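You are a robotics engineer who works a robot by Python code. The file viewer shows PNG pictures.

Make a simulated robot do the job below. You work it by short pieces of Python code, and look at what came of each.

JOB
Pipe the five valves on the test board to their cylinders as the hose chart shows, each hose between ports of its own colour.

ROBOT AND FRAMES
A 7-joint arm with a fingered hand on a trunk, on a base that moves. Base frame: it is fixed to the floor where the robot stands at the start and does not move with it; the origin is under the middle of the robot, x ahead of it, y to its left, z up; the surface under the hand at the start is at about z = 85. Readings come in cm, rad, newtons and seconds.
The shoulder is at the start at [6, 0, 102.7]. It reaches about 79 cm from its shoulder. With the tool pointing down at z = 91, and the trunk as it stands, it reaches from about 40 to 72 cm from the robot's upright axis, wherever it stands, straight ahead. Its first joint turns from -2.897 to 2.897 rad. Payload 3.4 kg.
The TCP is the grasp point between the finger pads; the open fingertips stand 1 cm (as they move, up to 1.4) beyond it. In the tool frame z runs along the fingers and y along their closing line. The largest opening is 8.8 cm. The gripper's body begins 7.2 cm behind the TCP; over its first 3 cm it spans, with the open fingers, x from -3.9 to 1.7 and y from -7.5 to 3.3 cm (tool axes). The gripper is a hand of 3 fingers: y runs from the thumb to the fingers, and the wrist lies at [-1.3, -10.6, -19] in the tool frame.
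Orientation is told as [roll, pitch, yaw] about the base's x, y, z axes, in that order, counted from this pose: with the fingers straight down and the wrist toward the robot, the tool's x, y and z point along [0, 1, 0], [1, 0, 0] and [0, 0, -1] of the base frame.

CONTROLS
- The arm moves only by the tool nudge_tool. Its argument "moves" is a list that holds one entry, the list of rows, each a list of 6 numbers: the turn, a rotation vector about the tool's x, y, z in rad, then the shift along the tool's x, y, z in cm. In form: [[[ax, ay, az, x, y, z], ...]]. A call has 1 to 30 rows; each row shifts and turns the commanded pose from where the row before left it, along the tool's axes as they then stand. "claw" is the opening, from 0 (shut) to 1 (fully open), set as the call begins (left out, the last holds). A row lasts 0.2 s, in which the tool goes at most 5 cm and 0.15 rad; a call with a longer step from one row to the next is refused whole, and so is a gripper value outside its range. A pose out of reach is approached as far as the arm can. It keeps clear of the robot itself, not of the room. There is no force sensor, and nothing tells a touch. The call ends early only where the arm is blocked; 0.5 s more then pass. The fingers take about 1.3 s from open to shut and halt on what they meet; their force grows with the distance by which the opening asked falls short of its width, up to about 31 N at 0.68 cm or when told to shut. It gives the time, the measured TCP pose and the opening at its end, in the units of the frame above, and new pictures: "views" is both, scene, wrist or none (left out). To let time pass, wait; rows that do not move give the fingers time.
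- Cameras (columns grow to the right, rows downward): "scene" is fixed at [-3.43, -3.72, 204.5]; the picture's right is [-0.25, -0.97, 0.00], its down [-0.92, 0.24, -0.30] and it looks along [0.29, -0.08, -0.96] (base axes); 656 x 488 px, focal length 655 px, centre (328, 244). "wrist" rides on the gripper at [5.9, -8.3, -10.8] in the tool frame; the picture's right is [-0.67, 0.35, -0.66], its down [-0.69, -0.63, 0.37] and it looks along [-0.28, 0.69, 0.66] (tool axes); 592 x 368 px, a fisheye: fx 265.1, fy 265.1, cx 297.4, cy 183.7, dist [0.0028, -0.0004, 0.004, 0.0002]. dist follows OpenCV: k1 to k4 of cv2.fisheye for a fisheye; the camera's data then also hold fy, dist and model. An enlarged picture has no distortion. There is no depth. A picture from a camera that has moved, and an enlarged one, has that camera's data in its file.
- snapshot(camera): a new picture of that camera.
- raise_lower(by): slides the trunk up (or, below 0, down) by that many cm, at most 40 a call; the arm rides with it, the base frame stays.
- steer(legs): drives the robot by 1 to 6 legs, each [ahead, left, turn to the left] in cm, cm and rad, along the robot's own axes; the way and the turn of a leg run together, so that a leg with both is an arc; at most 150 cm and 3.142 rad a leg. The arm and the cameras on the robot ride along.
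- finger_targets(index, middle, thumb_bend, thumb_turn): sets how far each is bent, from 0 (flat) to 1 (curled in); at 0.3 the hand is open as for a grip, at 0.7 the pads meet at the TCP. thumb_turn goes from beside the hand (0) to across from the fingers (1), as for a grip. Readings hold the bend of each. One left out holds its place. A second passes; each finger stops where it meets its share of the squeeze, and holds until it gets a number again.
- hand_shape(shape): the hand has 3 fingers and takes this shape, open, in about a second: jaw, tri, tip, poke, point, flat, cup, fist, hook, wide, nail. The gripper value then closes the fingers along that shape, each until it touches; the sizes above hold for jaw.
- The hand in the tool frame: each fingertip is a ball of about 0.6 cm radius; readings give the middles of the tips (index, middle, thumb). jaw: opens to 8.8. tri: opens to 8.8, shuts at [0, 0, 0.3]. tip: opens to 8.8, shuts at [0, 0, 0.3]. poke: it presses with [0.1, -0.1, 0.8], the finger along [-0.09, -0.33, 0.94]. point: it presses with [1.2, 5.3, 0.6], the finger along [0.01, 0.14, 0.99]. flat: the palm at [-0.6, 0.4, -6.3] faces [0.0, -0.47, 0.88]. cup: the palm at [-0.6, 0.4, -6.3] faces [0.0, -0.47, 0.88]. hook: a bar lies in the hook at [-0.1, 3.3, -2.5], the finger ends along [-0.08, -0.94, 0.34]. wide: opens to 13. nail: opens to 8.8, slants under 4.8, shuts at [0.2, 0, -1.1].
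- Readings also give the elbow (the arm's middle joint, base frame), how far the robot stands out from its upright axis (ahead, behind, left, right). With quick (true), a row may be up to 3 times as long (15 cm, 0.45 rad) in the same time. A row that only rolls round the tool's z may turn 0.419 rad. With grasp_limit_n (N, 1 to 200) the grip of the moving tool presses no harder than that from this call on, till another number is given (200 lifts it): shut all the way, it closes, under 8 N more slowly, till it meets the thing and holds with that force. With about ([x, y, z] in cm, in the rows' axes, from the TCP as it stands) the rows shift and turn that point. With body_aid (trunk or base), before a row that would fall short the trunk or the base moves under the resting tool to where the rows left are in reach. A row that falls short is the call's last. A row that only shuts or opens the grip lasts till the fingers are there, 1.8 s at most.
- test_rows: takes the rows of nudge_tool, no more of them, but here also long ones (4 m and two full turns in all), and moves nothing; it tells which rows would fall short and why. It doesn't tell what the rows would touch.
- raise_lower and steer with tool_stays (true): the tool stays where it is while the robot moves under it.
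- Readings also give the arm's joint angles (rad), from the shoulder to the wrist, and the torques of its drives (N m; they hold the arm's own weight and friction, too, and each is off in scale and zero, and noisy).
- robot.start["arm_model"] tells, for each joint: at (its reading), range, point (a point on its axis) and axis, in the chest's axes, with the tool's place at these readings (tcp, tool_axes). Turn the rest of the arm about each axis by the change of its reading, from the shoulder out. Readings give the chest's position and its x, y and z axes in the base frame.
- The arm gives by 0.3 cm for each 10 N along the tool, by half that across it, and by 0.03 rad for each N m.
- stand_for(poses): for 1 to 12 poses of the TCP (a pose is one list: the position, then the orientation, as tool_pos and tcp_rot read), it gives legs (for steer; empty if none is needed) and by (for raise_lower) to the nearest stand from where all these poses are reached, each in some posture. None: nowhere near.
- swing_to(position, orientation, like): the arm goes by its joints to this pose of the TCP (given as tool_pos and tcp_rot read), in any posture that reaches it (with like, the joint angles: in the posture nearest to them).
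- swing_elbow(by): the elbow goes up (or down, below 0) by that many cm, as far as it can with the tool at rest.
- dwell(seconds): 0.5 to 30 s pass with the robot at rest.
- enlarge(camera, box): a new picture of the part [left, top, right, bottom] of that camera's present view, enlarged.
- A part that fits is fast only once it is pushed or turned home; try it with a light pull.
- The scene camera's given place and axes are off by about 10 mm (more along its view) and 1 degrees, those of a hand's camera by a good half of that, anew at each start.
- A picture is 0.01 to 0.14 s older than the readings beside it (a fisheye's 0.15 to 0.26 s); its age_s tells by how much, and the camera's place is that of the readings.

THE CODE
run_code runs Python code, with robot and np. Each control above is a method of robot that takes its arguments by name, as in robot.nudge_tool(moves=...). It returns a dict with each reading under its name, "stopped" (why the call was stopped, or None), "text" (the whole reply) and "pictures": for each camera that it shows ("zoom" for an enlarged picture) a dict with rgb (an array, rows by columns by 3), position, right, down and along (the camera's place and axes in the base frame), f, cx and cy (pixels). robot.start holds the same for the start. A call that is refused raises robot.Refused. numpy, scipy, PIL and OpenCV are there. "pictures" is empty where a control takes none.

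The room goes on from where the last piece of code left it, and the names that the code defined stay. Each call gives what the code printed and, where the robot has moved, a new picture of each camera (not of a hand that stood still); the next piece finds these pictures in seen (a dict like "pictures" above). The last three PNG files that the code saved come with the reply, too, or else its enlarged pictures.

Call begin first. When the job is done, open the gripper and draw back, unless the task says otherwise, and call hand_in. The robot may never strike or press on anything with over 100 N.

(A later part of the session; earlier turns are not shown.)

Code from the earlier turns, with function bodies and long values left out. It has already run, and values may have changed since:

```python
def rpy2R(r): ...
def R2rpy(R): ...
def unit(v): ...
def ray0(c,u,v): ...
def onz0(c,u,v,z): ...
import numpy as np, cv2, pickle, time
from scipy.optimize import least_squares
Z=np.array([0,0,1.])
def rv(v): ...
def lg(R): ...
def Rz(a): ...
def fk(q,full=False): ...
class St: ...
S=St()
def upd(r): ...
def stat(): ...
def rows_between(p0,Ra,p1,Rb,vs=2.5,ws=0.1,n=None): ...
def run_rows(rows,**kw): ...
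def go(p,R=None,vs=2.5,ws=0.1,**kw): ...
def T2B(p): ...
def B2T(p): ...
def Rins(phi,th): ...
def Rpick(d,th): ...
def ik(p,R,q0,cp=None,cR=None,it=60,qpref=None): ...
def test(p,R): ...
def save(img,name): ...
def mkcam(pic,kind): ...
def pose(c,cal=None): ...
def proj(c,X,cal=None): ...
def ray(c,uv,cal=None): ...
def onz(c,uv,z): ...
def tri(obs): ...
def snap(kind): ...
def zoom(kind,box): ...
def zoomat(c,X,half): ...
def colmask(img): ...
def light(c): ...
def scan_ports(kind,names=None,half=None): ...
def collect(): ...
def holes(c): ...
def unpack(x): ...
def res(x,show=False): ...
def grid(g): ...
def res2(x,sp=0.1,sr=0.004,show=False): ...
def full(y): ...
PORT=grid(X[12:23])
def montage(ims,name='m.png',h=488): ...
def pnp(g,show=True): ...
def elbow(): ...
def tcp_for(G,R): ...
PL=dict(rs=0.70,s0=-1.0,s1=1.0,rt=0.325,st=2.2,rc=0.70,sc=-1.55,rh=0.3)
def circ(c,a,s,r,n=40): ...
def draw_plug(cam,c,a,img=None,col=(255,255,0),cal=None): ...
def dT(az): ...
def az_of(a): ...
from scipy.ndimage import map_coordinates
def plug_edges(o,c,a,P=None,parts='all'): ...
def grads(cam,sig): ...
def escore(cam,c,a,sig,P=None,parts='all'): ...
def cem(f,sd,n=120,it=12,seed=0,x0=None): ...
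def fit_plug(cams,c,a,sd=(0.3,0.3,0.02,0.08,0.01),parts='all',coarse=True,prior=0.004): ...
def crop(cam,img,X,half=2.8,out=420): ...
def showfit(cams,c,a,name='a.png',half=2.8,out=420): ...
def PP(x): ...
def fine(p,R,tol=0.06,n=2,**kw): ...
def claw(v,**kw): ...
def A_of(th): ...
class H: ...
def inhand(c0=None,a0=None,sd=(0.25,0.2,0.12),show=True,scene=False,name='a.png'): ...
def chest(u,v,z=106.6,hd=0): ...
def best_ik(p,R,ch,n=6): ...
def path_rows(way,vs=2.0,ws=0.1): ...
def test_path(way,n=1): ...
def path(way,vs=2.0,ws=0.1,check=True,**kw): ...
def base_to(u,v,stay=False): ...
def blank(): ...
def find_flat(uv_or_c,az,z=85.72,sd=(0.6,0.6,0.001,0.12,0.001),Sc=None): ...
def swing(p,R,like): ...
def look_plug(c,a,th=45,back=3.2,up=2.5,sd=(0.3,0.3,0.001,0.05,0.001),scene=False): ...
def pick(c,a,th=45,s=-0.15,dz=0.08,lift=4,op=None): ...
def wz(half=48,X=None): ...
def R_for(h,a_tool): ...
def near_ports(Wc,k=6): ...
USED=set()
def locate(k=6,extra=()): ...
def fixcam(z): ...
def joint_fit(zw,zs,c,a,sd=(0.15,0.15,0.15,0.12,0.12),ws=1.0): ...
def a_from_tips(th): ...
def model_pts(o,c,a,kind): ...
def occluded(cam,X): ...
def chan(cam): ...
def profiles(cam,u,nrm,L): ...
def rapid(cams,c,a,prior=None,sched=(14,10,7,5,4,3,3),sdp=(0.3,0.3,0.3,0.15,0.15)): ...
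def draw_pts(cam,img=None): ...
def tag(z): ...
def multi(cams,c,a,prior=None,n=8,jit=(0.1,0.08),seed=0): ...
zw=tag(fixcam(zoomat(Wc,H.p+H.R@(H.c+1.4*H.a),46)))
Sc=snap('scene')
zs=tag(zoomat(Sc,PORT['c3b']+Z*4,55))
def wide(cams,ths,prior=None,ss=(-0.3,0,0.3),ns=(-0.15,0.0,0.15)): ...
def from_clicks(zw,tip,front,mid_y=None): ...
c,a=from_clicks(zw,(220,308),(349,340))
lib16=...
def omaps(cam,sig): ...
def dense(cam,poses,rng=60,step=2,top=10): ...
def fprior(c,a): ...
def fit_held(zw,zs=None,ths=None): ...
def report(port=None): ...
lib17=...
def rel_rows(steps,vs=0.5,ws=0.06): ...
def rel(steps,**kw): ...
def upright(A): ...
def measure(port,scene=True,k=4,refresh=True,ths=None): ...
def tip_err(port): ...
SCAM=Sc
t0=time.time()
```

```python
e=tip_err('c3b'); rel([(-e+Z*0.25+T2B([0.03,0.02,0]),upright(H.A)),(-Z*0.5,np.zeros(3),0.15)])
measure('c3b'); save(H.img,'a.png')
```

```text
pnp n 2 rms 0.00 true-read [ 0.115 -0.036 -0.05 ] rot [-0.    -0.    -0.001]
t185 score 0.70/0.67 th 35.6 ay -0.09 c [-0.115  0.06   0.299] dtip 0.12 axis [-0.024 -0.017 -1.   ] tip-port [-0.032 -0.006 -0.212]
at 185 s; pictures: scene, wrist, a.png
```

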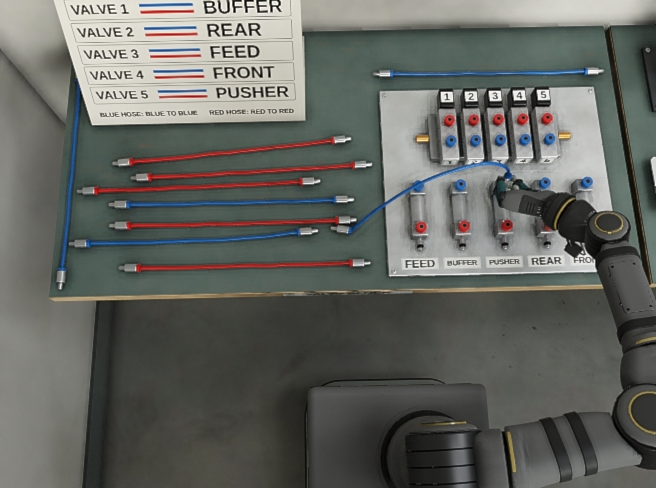

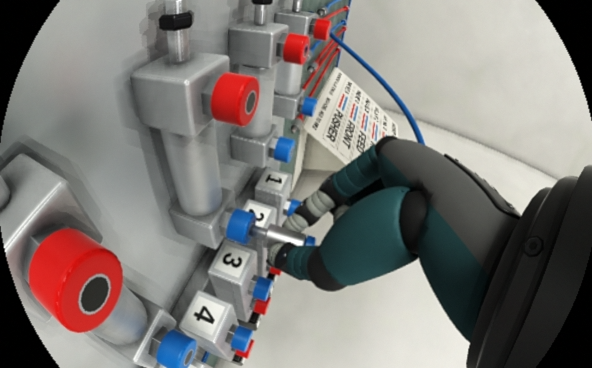

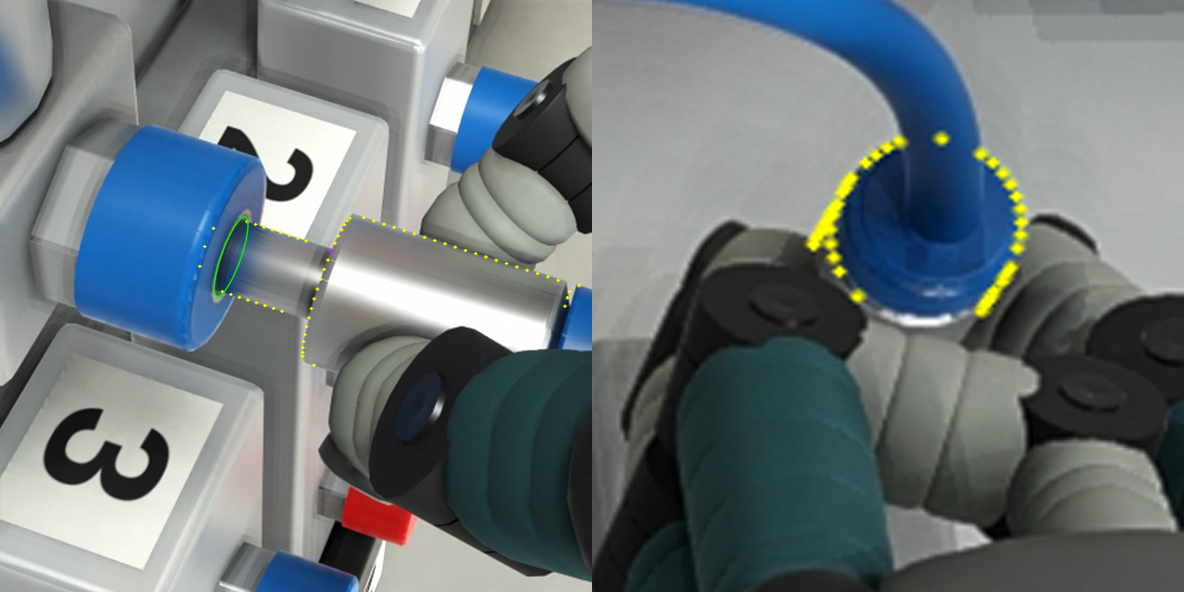

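```python
lib18=r'''
def force(t0):
    t,R,P,A=fk(S.q,True); J=np.cross(A,t-P)/100; dt=np.array(S.r['joint torques'])-t0
    return B2T(S.cR@np.linalg.lstsq(J,dt,rcond=None)[0])
def seatpic(port,half=40):
    Wc=snap('wrist'); return zoomat(Wc,PORT[port]+Z*1.0,half)
'''
exec(lib18); open('lib18.py','w').write(lib18)
t0=np.array(S.r['joint torques']); p0=S.p.copy(); ims=[]
for dz in (0.5,0.35,0.3):
    rel([(-Z*dz,np.zeros(3),0.15)]); print(B2T(S.p-p0),force(t0),S.tips[[0,2]].ravel()); ims.append(seatpic('c3b')['rgb'])
montage(ims,'a.png',480)
```

```text
[ 0.047  0.02  -0.4  ] [ 0.41   0.416 -2.699] [ 0.15  0.92  0.24 -0.02 -1.    0.29]
[ 0.007  0.063 -0.54 ] [ 2.976  1.886 -7.701] [ 0.15  0.92  0.24 -0.02 -1.    0.29]
[-0.061  0.048 -0.64 ] [-0.354  0.416 -9.948] [ 0.03  0.97  0.32 -0.07 -1.01  0.17]
at 188 s; pictures: scene, wrist, a.png
```

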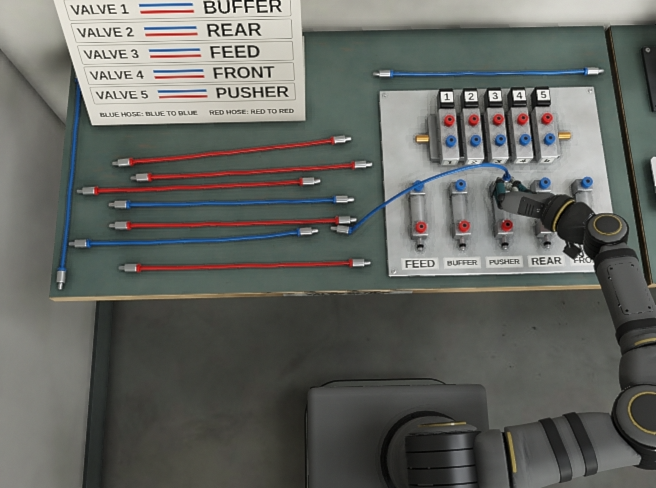

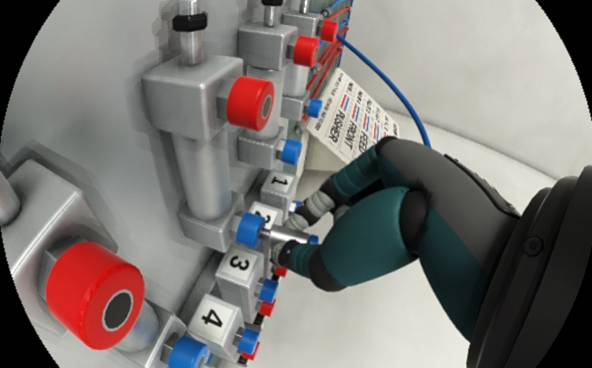

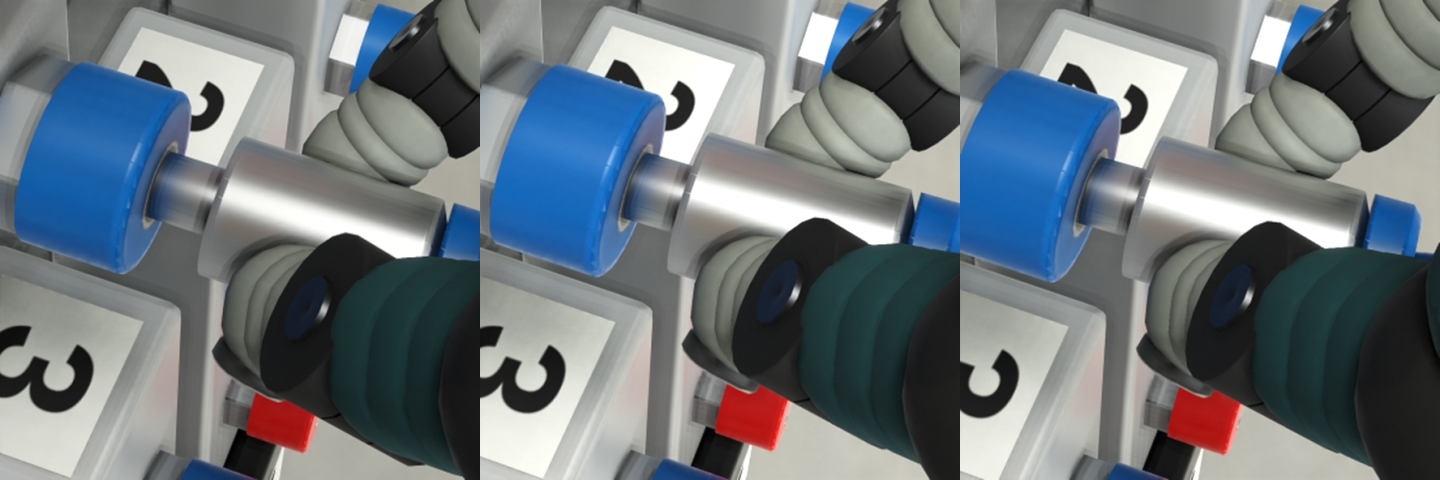

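```python
ims=[]
for dz in (0.3,0.3):
    rel([(-Z*dz,np.zeros(3),0.15)]); F=force(t0); print(B2T(S.p-p0),F,S.tips[[0,2]].ravel()); ims.append(seatpic('c3b')['rgb'])
    if F[2]<-22: break
montage(ims,'a.png',480)
```

```text
[ 0.044 -0.062 -0.78 ] [  2.34    0.369 -15.235] [ 0.03  0.97  0.32 -0.3  -0.88  0.02]
[-0.17   0.128 -1.06 ] [  2.059   1.561 -13.239] [ 0.13  0.84  0.33 -0.45 -0.95  0.11]
at 190 s; pictures: scene, wrist, a.png
```

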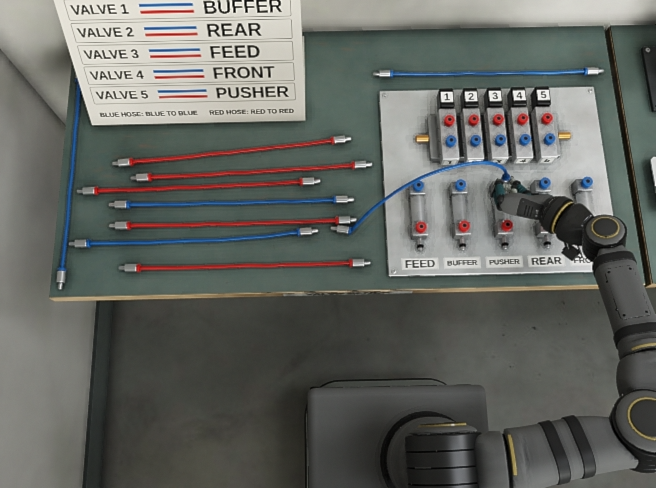

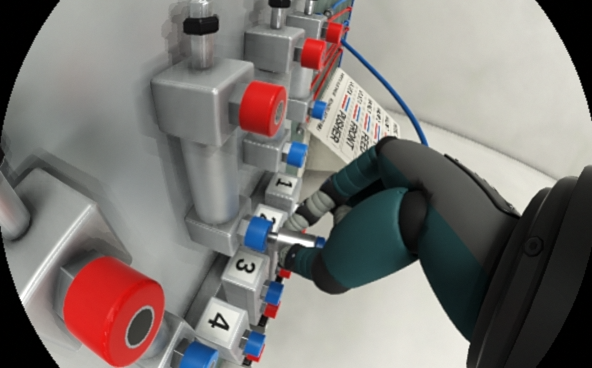

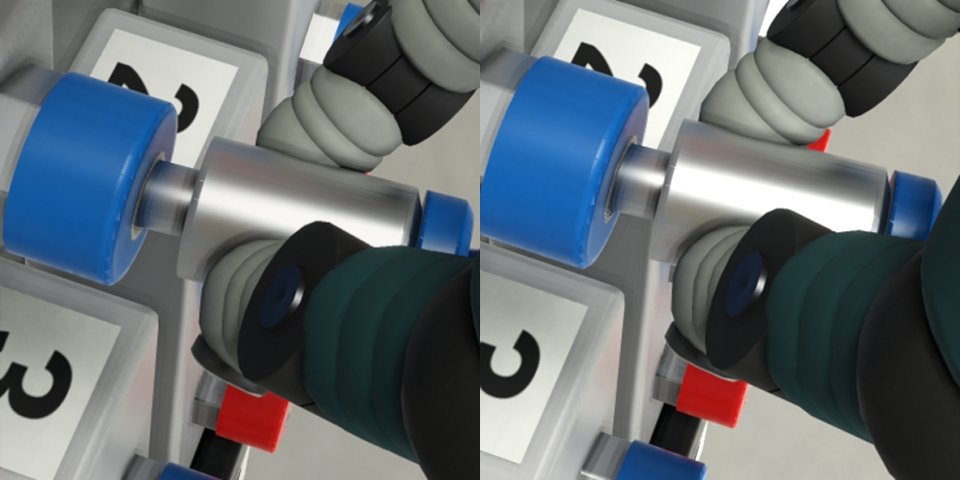

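```python
ims=[]
for dz in (0.7,0.3,0.25):
    rel([(Z*dz,np.zeros(3),0.15)]); F=force(t0); print(B2T(S.p-p0),F,S.tips[[0,2]].ravel()); ims.append(seatpic('c3b')['rgb'])
montage(ims,'a.png',480)
```

```text
[-0.071  0.046 -1.05 ] [ 1.604 -0.254 -2.825] [ 0.13  0.84  0.33 -0.33 -0.98 -0.01]
[-0.081  0.095 -0.86 ] [2.41  0.456 1.252] [ 0.13  0.84  0.33 -0.22 -0.95  0.04]
[ 0.104  0.042 -0.63 ] [1.625 0.177 6.281] [ 0.13  0.84  0.33 -0.12 -0.99  0.2 ]
at 193 s; pictures: scene, wrist, a.png
```

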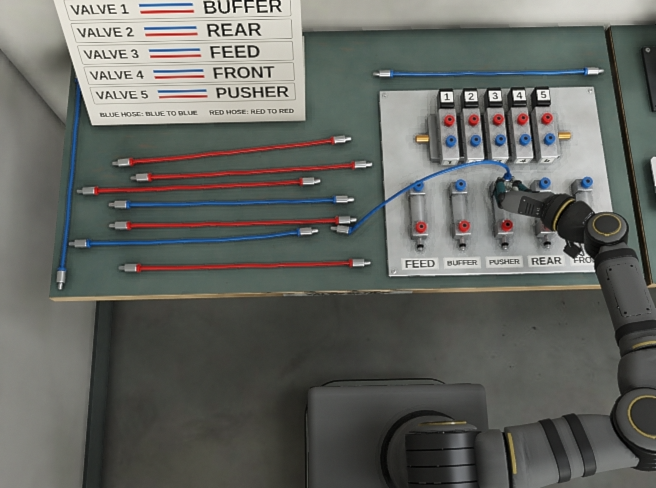

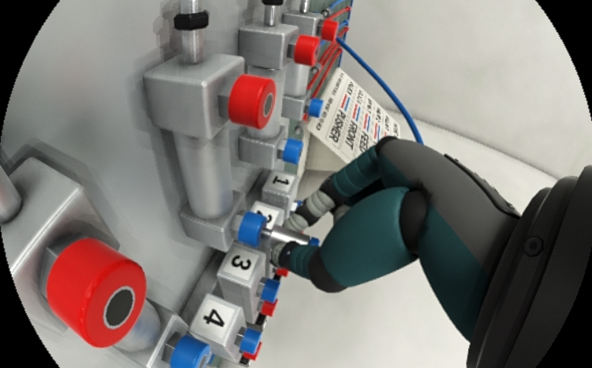

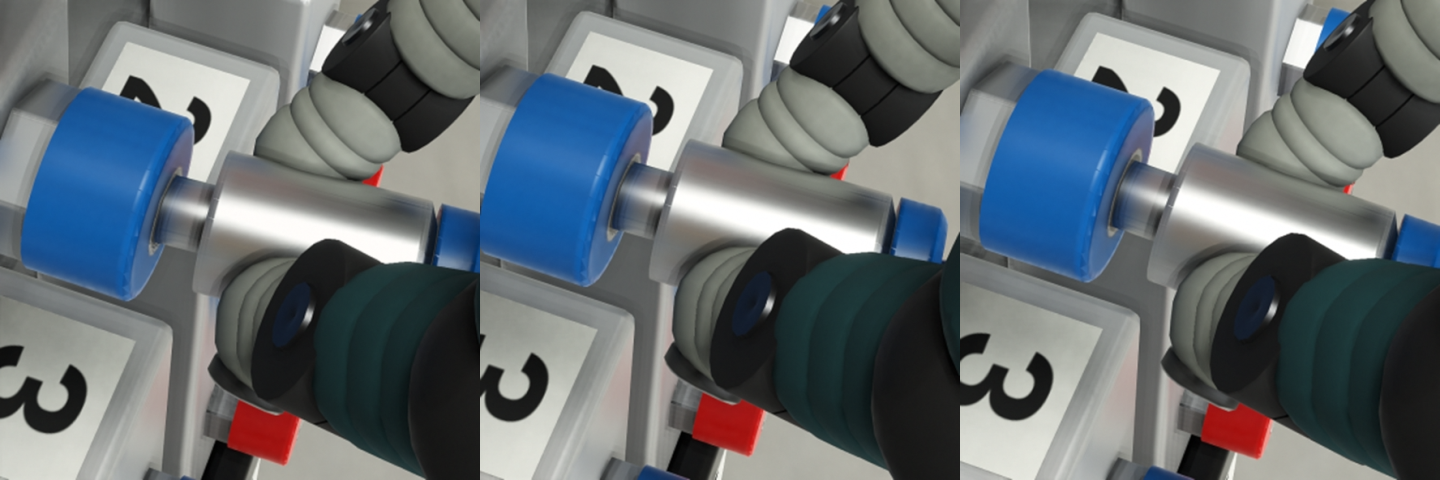

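```python
rel([(-Z*0.3,np.zeros(3),0.15)]); claw(0.25); print(S.w,force(t0)); t0=np.array(S.r['joint torques'])
measure('c3b',refresh=False); i0=H.img
Gt=PORT['c3b']+Z*(tip_err('c3b')[2]+PL['st']+0.55)
d=Gt-(H.p+H.R@np.array([0.0,0.0,0.27])); print(B2T(d)); rel([(d,np.zeros(3),0.3)])
claw(0); print(S.w,S.tips[[0,2]].ravel(),force(t0)); p0=S.p.copy(); ims=[seatpic('c3b')['rgb']]
for dz in (0.6,0.4,0.4):
    rel([(-Z*dz,np.zeros(3),0.15)]); F=force(t0); print(B2T(S.p-p0),F,S.tips[[0,2]].ravel()); ims.append(seatpic('c3b')['rgb'])
    if F[2]<-28: break
montage(ims,'a.png',420); save(i0,'b.png')
```

```text
1.99 [-0.565  0.203  0.502]
pnp n 2 rms 0.00 true-read [ 0.098 -0.048 -0.014] rot [ 0.001 -0.    -0.001]
t195 score 0.67/0.60 th 35.5 ay -0.10 c [-0.438  0.148 -0.069] dtip 0.13 axis [-0.028 -0.032 -0.999] tip-port [-0.023 -0.01  -0.651]
[-0.046  0.046  1.115]
0.55 [ 0.07  0.89  0.27 -0.01 -0.97  0.21] [0.839 1.235 0.436]
[-0.009  0.09  -0.25 ] [ 1.467  0.167 -9.745] [ 0.01  0.99  0.28 -0.24 -0.88  0.24]
[-0.157  0.018 -0.27 ] [ -1.086   0.869 -13.718] [ 0.01  0.99  0.28 -0.3  -0.82  0.18]
[-0.072 -0.046 -0.71 ] [  2.444   0.984 -15.511] [ 0.08  0.97  0.33 -0.79 -0.87  0.09]
at 201 s; pictures: scene, wrist, a.png, b.png
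```

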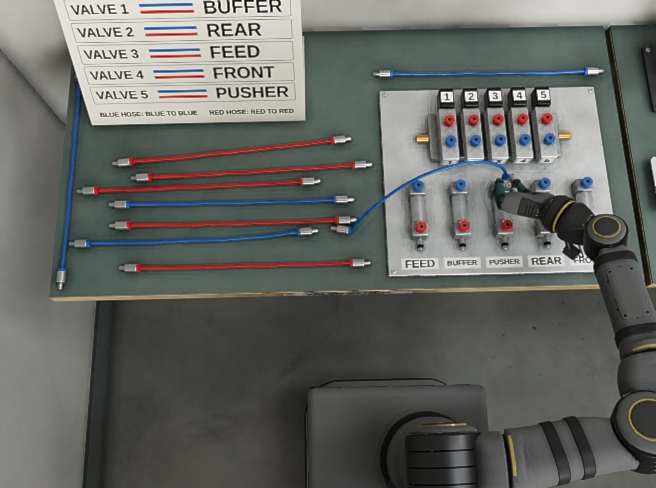

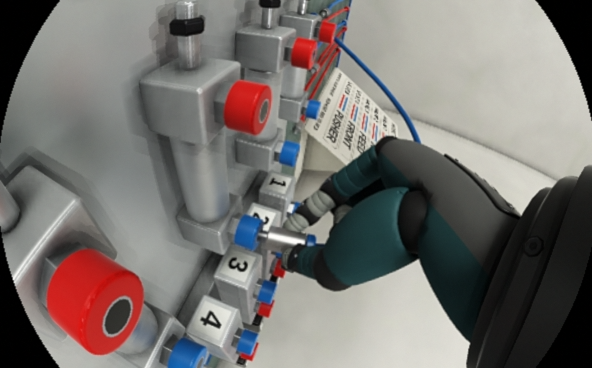

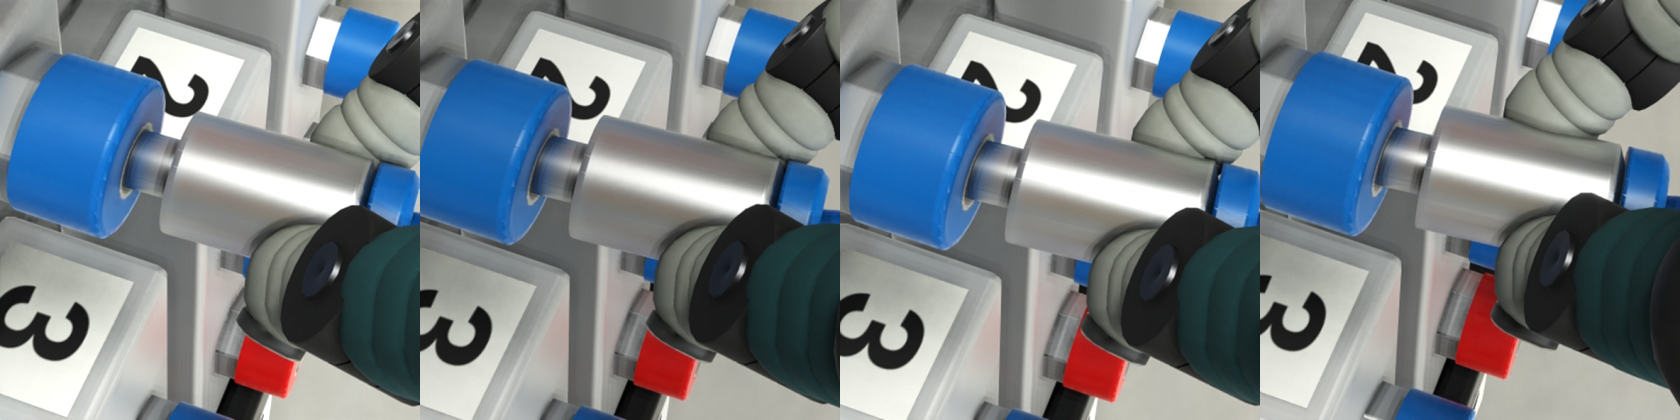

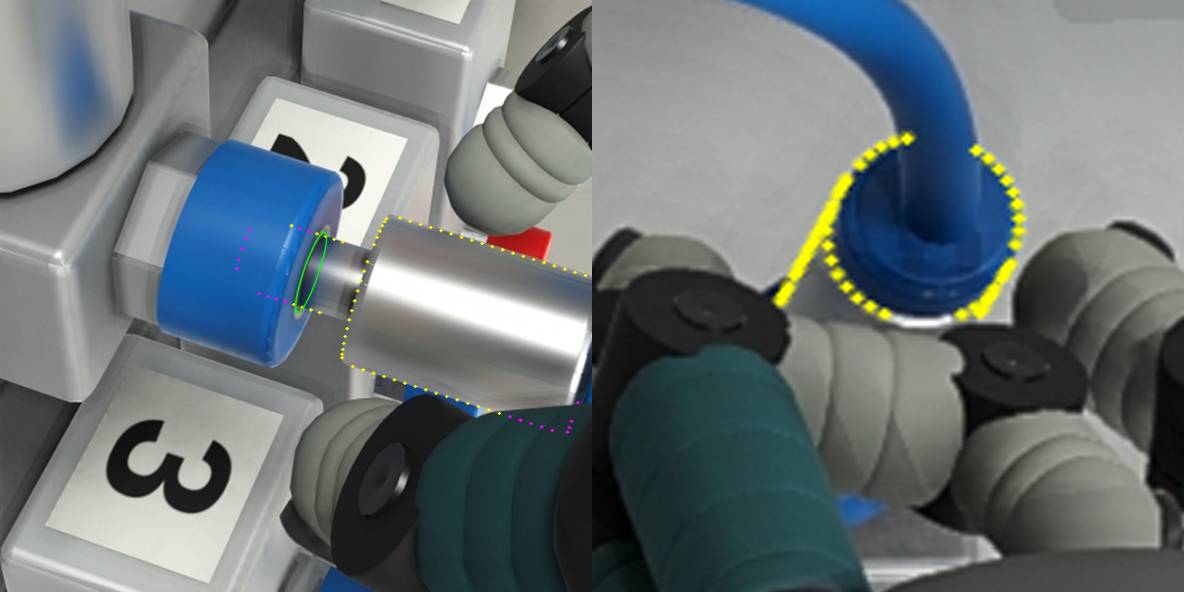

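```python
rel([(Z*0.8,np.zeros(3),0.3)]); claw(0.28)
locate(k=3,extra=['c3b']); off=H.p-S.p
def at_port(port,h,th,zG): 
    R=Rins(h,th); return tcp_for(PORT[port]+Z*zG,R)-off,R
top=-0.65+PL['st']-PL['sc']
path([at_port('c3b',-8,40,top+0.9),at_port('c3b',-10,55,top+0.9)],vs=0.7,ws=0.06); stat()
claw(0.0); print(S.w,S.tips[[0,2]].ravel()); t0=np.array(S.r['joint torques']); p0=S.p.copy(); H.p,H.R=S.p+off,S.R
ims=[seatpic('c3b',48)['rgb']]
for dz in (0.6,0.4,0.4,0.3):
    rel([(-Z*dz,np.zeros(3),0.15)]); F=force(t0); print(B2T(S.p-p0),F,S.tips[[0,2]].ravel()); ims.append(seatpic('c3b',48)['rgb'])
    if F[2]<-30: break
montage(ims,'a.png',380)
```

```text
pnp n 2 rms 0.00 true-read [-0.097  0.088 -0.034] rot [ 0.002  0.    -0.001]
t 205.9 p [ 33.09 -45.63  95.01] rpy [-0.613, 0.002, 1.194] w 2.69 q [ 1.377  1.049  1.091  1.597 -0.044  0.717 -2.272] chest [-15.81 -17.25 110.81] base [-15.85, -17.15, -0.215]
0.0 [ 0.11  0.62  0.35  0.03 -0.66  0.28]
[ 0.091 -0.093 -0.26 ] [-0.147 -0.074 -7.624] [ 0.09  0.71  0.48  0.05 -0.58  0.25]
[-0.09  -0.009 -0.77 ] [-2.62  -0.062 -5.713] [ 0.09  0.71  0.48  0.05 -0.58  0.25]
[-0.021 -0.045 -0.87 ] [ -1.331   0.368 -11.276] [ 0.09  0.71  0.48  0.05 -0.58  0.25]
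[-0.183 -0.151 -0.96 ] [ -2.008  -0.729 -14.332] [ 0.09  0.71  0.48  0.05 -0.58  0.25]
at 212 s; pictures: scene, wrist, a.png
```

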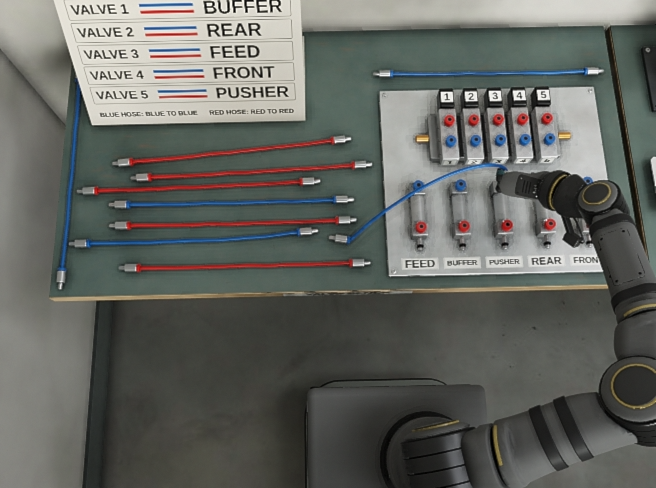

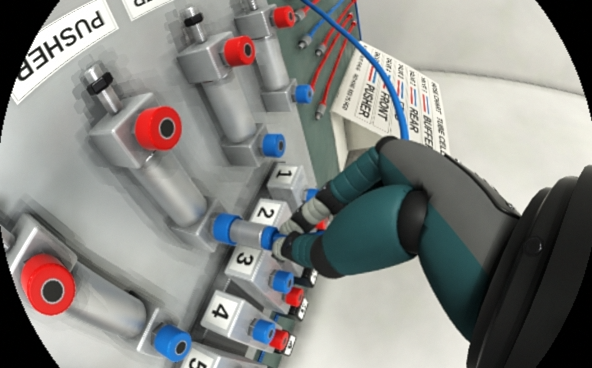

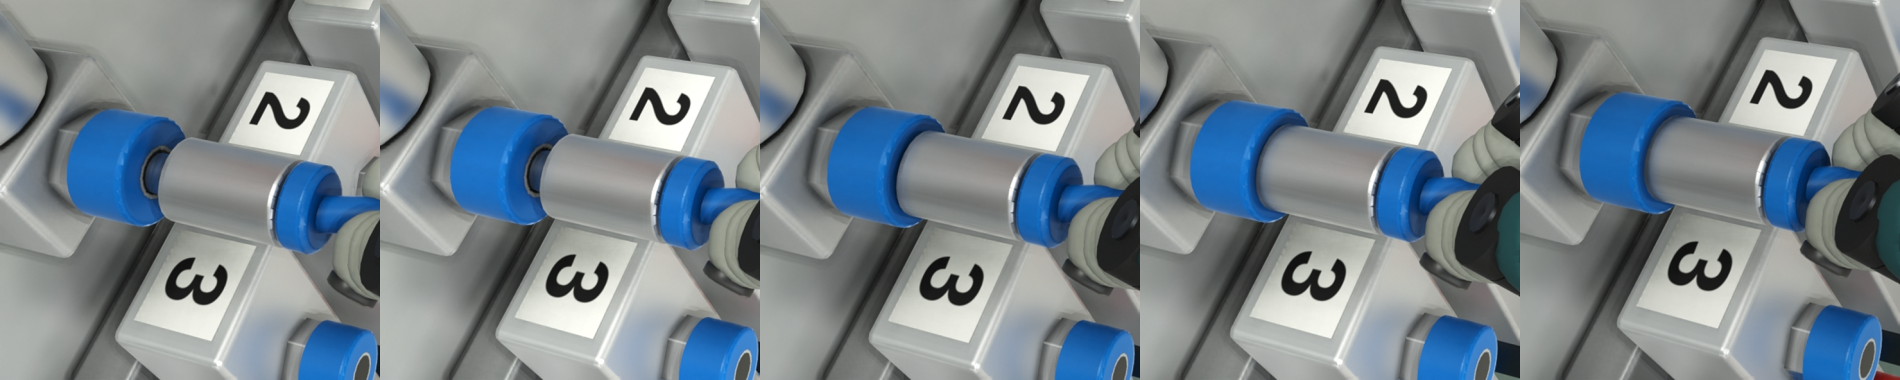

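```python
ims=[]
for dz in (0.7,0.35):
    rel([(Z*dz,np.zeros(3),0.15)]); F=force(t0); print(B2T(S.p-p0),F,S.tips[[0,2]].ravel())
ims.append(seatpic('c3b',48)['rgb'])
rel([(-Z*0.3,np.zeros(3),0.15)]); claw(0.25)
h=dT(-10); go(S.p-h*3+Z*0.3,S.R,vs=0.8); ims.append(seatpic('c3b',48)['rgb'])
go(S.p-h*6+Z*5,S.R,vs=1.5); USED.add('c3b'); DONE={'c3b':1}
Sc=snap('scene'); zs=zoom('scene',[300,190,410,272]); ims.append(zs['rgb'])
montage(ims,'a.png',440)
```

```text
[-0.154 -0.043 -0.77 ] [-0.271  0.371 -4.464] [ 0.09  0.71  0.48  0.05 -0.58  0.25]
[-0.068 -0.014 -0.58 ] [-0.373  0.262 -0.126] [ 0.09  0.71  0.48  0.05 -0.58  0.25]
at 220 s; pictures: scene, wrist, a.png
```

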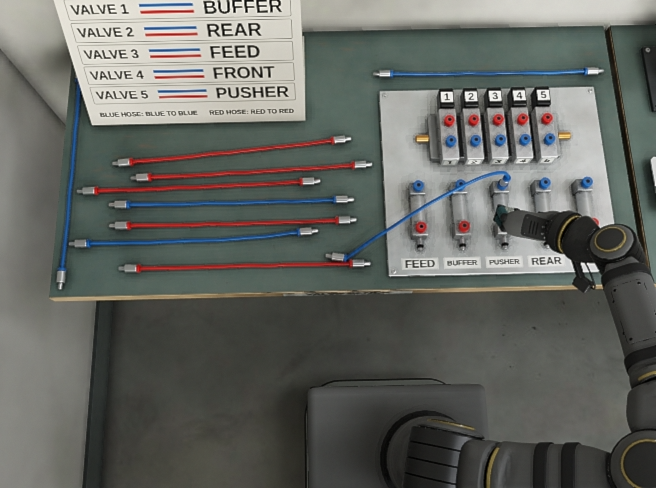

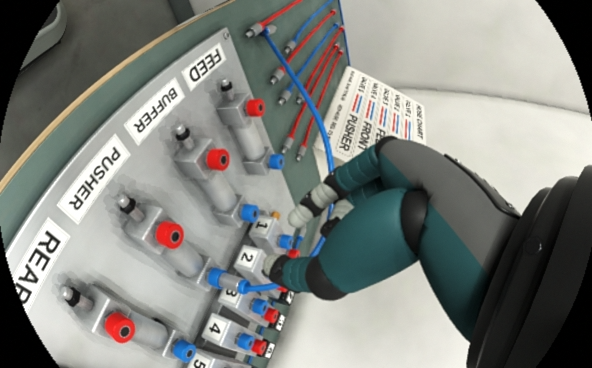

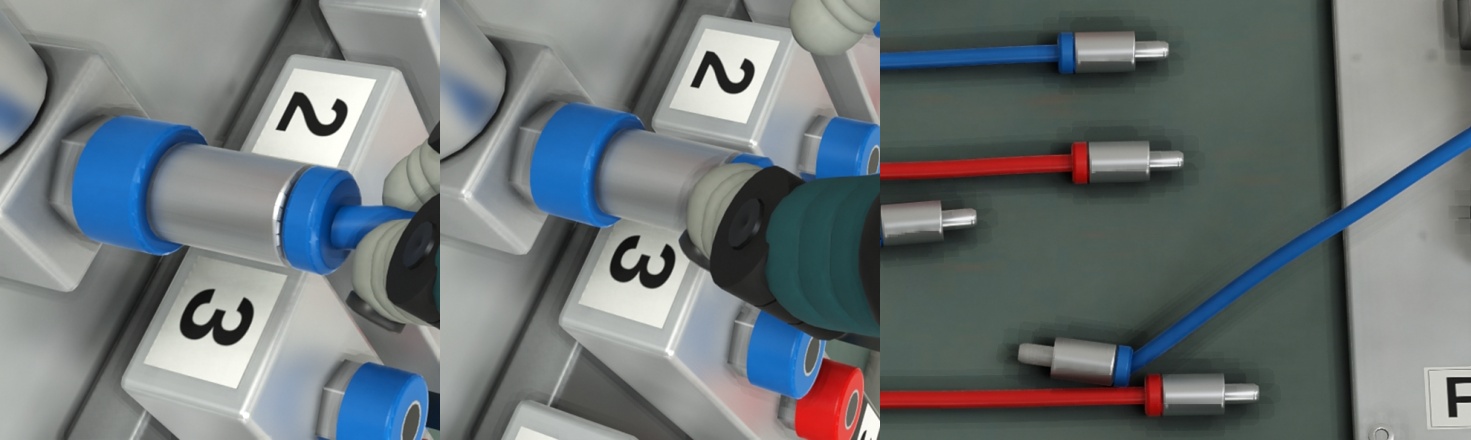

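```python
QA=[0.2,0.3,0,1.7,0.3,1.0,0]
cP=T2B([30,-8.8,85.7]); dh=unit(dT(117)-Z*0.9); R=Rpick(dh,45); G=cP-dh*2
path([(T2B((28,-40,112)),S.R)],vs=2.5)
ok=test_path([(T2B((29,-14,112)),R),(G+Z*6,R),(G,R)])
if ok: path([(T2B((29,-14,112)),R)],vs=3,ws=0.13)
else: swing(T2B((29,-14,112)),R,QA)
claw(0.3); path([(G+Z*5+dT(117)*1.5,R)],vs=2); stat(); print(elbow())
Wc=snap('wrist'); zw=zoomat(Wc,G,70); zs=zoomat(SCAM,G,55); montage([zw['rgb'],zs['rgb']],'a.png',560)
```

```text
t 229.4 p [ 27.59 -14.74  91.96] rpy [0.052, -0.001, 0.259] w 2.61 q [ 0.724  0.353  0.925  2.384  0.176 -0.059 -0.552] chest [-15.77 -17.01 111.05] base [-15.85, -17.15, -0.215]
[  4.186 -25.505 134.81 ]
at 229 s; pictures: scene, wrist, a.png
```

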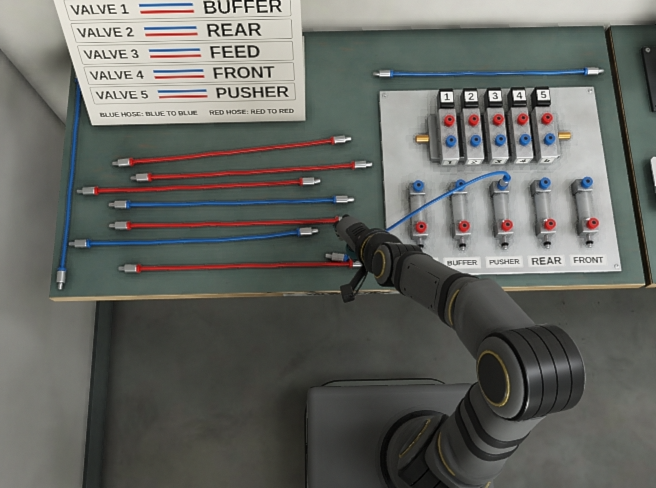

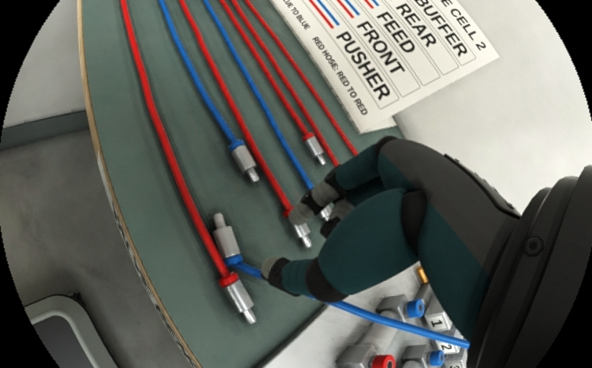

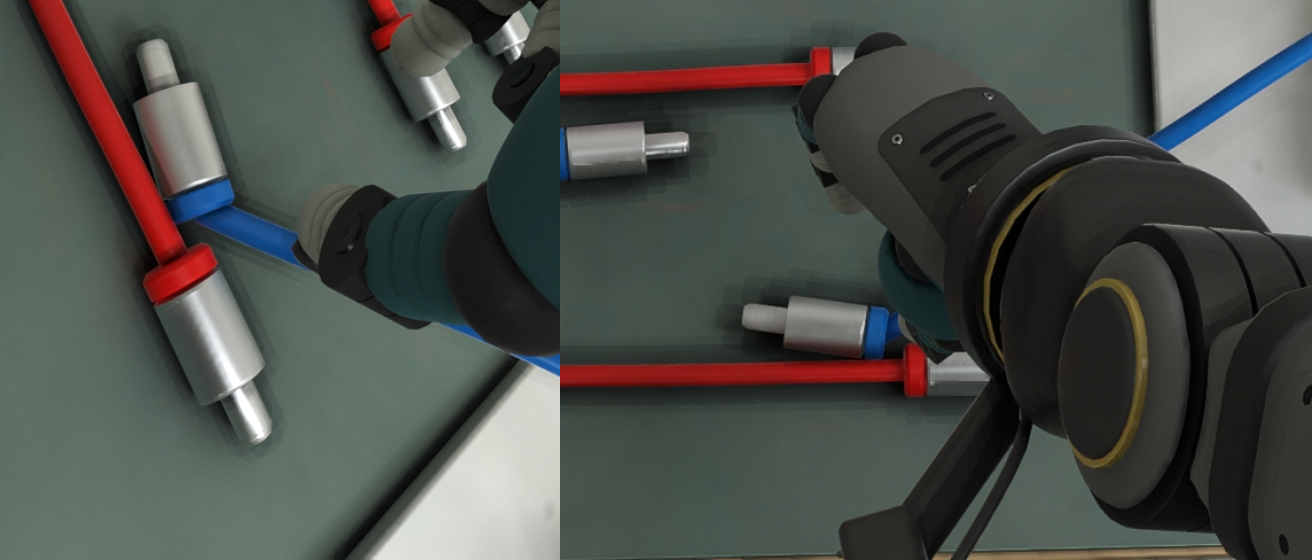

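```python
def cross_curve(camA,uvA,camB,poly,zr=(85,115)):
    o,d=ray(camA,uvA); ts=np.linspace((zr[1]-o[2])/d[2],(zr[0]-o[2])/d[2],1500); X=o+ts[:,None]*d; U=proj(camB,X)
    poly=np.array(poly,float); D=np.vstack([np.linspace(poly[i],poly[i+1],80) for i in range(len(poly)-1)])
    dist=np.linalg.norm(U[:,None]-D[None],axis=2).min(1); i=dist.argmin(); return X[i],dist[i]
poly=np.array([(200,214),(250,236),(295,254),(450,328),(555,367)])*592/560
for uv in [(347.4,257.5),(353,252),(359.5,246.8),(368,240.7),(378.1,234.2)]:
    X,e=cross_curve(SCAM,uv,zw,poly); print(B2T(X),e)
c,a,z_,v=find_flat((30.1,-7.2),82,sd=(.4,.4,.001,.1,.001)); print('collar end',B2T(c+a*PL['sc']))
```

```text
[29.683 -8.926 85.821] 0.044611330240582024
[ 30.864 -10.025  85.28 ] 0.09977079645437316
[ 31.759 -11.259  85.58 ] 0.22160299350731694
[ 32.697 -12.842  86.301] 0.5069541247734366
[ 33.303 -14.601  88.322] 0.24609894104398453
plug [29.791 -7.138 85.72 ] az 80.6 score 0.80
collar end [29.524 -8.756 85.72 ]
at 229 s; pictures: 460_zoom.png
```

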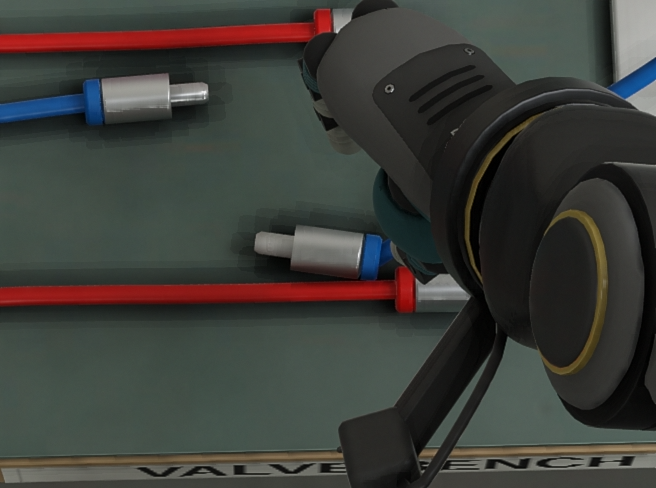

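```python
zA=zw
path([(S.p+S.R[:,1]*7+dT(117)*1.0+Z*1.0,S.R)],vs=2)
Wc=snap('wrist'); zB=zoomat(Wc,G,70); save(zB['rgb'],'a.png'); print(B2T(pose(zA)[0]),B2T(pose(zB)[0]))
```

```text
[ 20.425  -7.397 103.393] [ 26.302  -3.326 104.492]
at 231 s; pictures: scene, wrist, a.png
```

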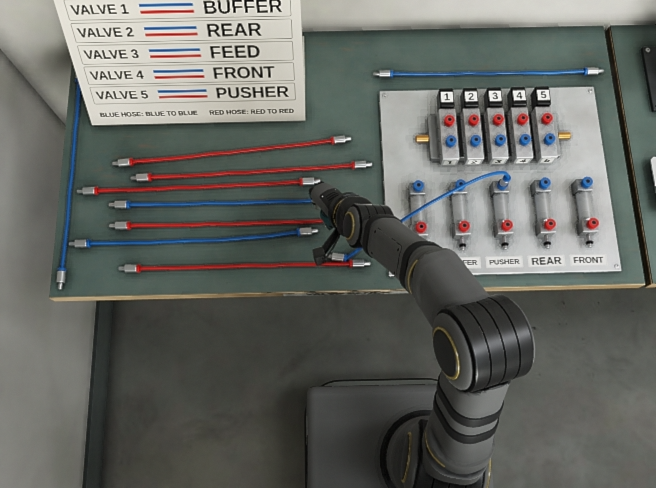

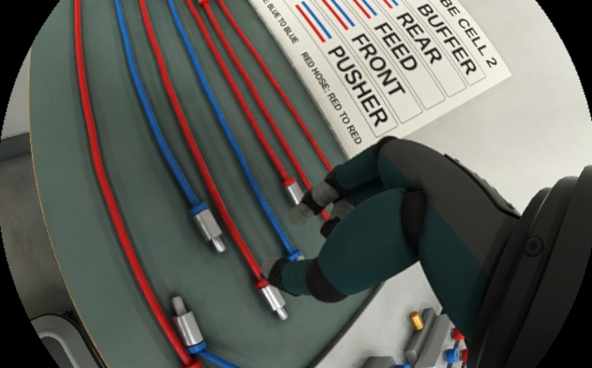

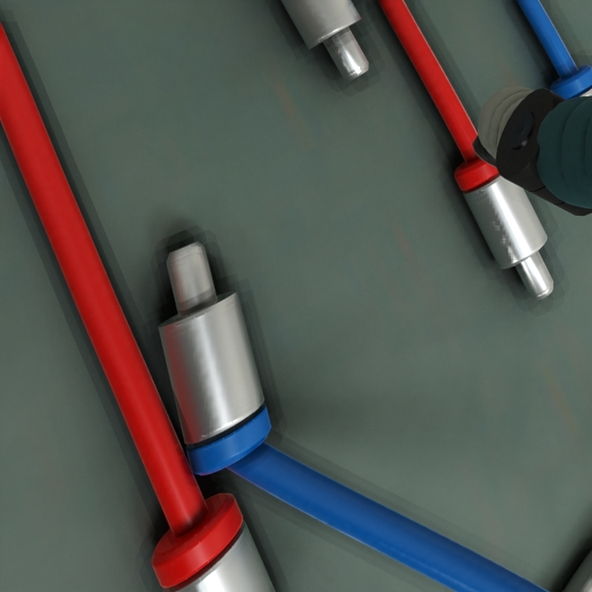

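```python
def centre(cam,pts,col='b'):
    red,blue=colmask(cam['rgb']); m=(blue if col=='b' else red).astype(np.float32); pts=np.array(pts,float); out=[]
    for i,p in enumerate(pts):
        t=unit(pts[min(i+1,len(pts)-1)]-pts[max(i-1,0)]); n=np.array([-t[1],t[0]]); s=np.arange(-34,35.); v=map_coordinates(m,(p[None]+s[:,None]*n-0.5)[:,::-1].T,order=1)
        out.append(p+n*(v@s)/(v.sum()+1e-9)); 
    return np.array(out)
pB=centre(zB,[(275,475),(300,488),(350,513),(400,538),(450,561)]); pA=centre(zA,np.array([(245,232),(265,241),(285,250),(470,338),(540,362)])*592/560); print(pA,pB)
pA=np.vstack([pA[0]+(pA[0]-pA[2])*1.0,pA])
for uv in pB:
    X,e=cross_curve(zB,uv,zA,pA,zr=(84,95)); print(B2T(X),e)
for z_ in (zA,zB):
    c1,a1,v,x=fit_plug([z_],c,a,sd=(.3,.3,.001,.04,.001),prior=0.002); print(B2T(c1+a1*PL['sc']),v)
```

```text
[[260.577 241.752]
 [282.069 250.491]
 [303.538 259.526]
 [499.324 351.697]
 [570.952 382.409]] [[276.237 472.62 ]
 [300.79  486.442]
 [350.432 512.136]
 [399.804 538.409]
 [448.921 563.347]]
[30.363 -9.578 85.864] 0.014823519153192107
[30.562 -9.988 86.216] 0.08279331343267583
[ 31.015 -10.836  86.737] 0.6075965319278526
[ 31.454 -11.678  87.251] 1.2669133725313075
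[ 31.908 -12.512  87.713] 1.1208709134703796
[29.603 -8.678 85.721] 0.7553582040512258
[29.883 -8.711 85.72 ] 0.7677825901578351
at 231 s; pictures: none, as the robot has not moved
```

```python
Gh=T2B([31.1,-11.4,87.4]); R=Rpick(unit(dT(118)-Z*0.9),45); claw(0.22)
path([(tcp_for(Gh+Z*4,R),R),(tcp_for(Gh,R),R)],vs=1.0); z0=wz(60)
claw(0,grasp_limit_n=200); print(S.w,S.tips[[0,2]].ravel()); z1=wz(60)
go(S.p+Z*4,R,vs=0.8); print(S.w,S.tips[[0,2]].ravel()); z2=wz(70)
montage([z0['rgb'],z1['rgb'],z2['rgb']],'a.png',480)
```

```text
0.0 [ 0.12  0.27  0.32  0.13 -0.5   0.28]
0.0 [ 0.1   0.41  0.39  0.03 -0.33  0.3 ]
at 238 s; pictures: scene, wrist, a.png
```

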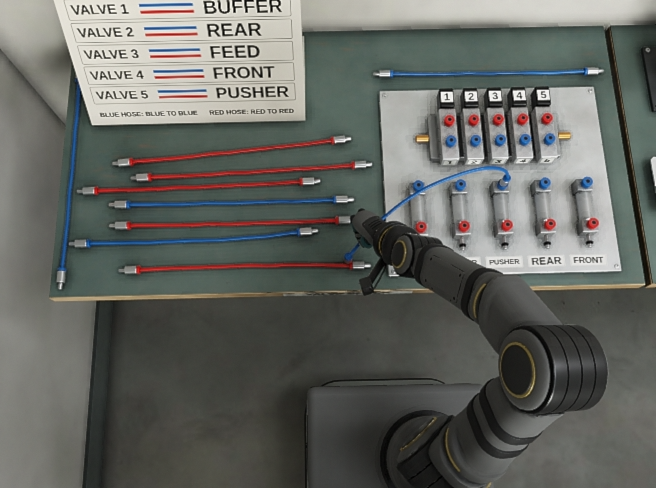

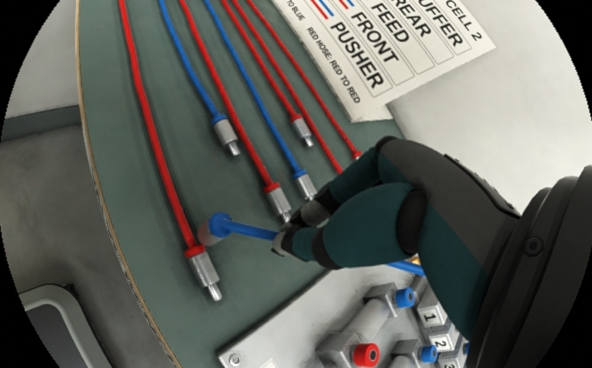

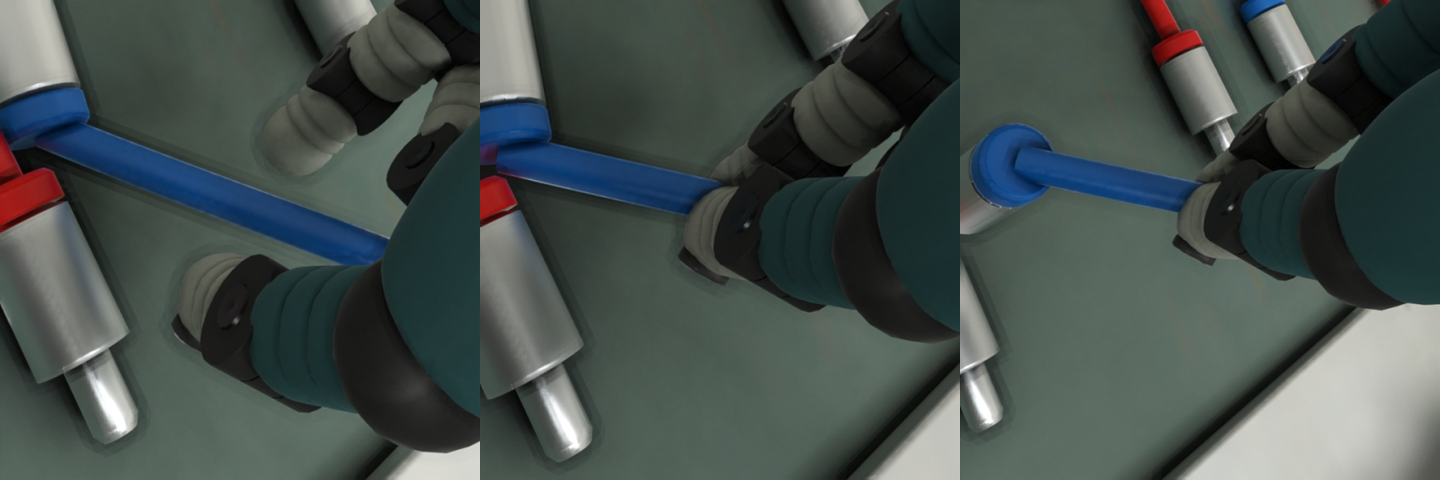

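```python
go(S.p+Z*4,S.R,vs=1.0)
path([(T2B((40,-16,101)),Rins(-85,70))],vs=1.2,ws=0.06)
base_to(0,-20,stay=True); stat()
way=[(T2B((52,-24,103)),Rins(-115,50)),(T2B((55,-37,104)),Rins(-135,40)),(T2B((51,-46.5,103)),Rins(-135,38))]
path(way,vs=1.2,ws=0.06); upd(robot.dwell(seconds=2)); stat(); print(elbow(),S.tips[[0,2]].ravel())
zs=zoomat(SCAM,S.p-Z*4,55); zw=wz(70,S.p-Z*5); montage([zw['rgb'],zs['rgb']],'a.png',540)
```

```text
t 245.6 p [ 35.66 -23.91 100.95] rpy [-0.348, 0.007, -0.123] w 0.0 q [-0.363 -0.178 -0.01   2.468 -1.061  0.501  1.016] chest [ -4.06 -19.52 111.06] base [-3.91, -19.93, -0.214]
t 255.8 p [ 40.33 -56.03 102.98] rpy [-0.906, -0.001, -0.997] w 0.0 q [-0.002  0.737 -0.271  1.379 -1.011  1.098  0.798] chest [ -4.03 -19.54 111.21] base [-3.92, -19.93, -0.214]
[ 26.243 -20.913 128.12 ] [ 0.1   0.51  0.33 -0.11 -0.56  0.35]
at 256 s; pictures: scene, wrist, a.png
```

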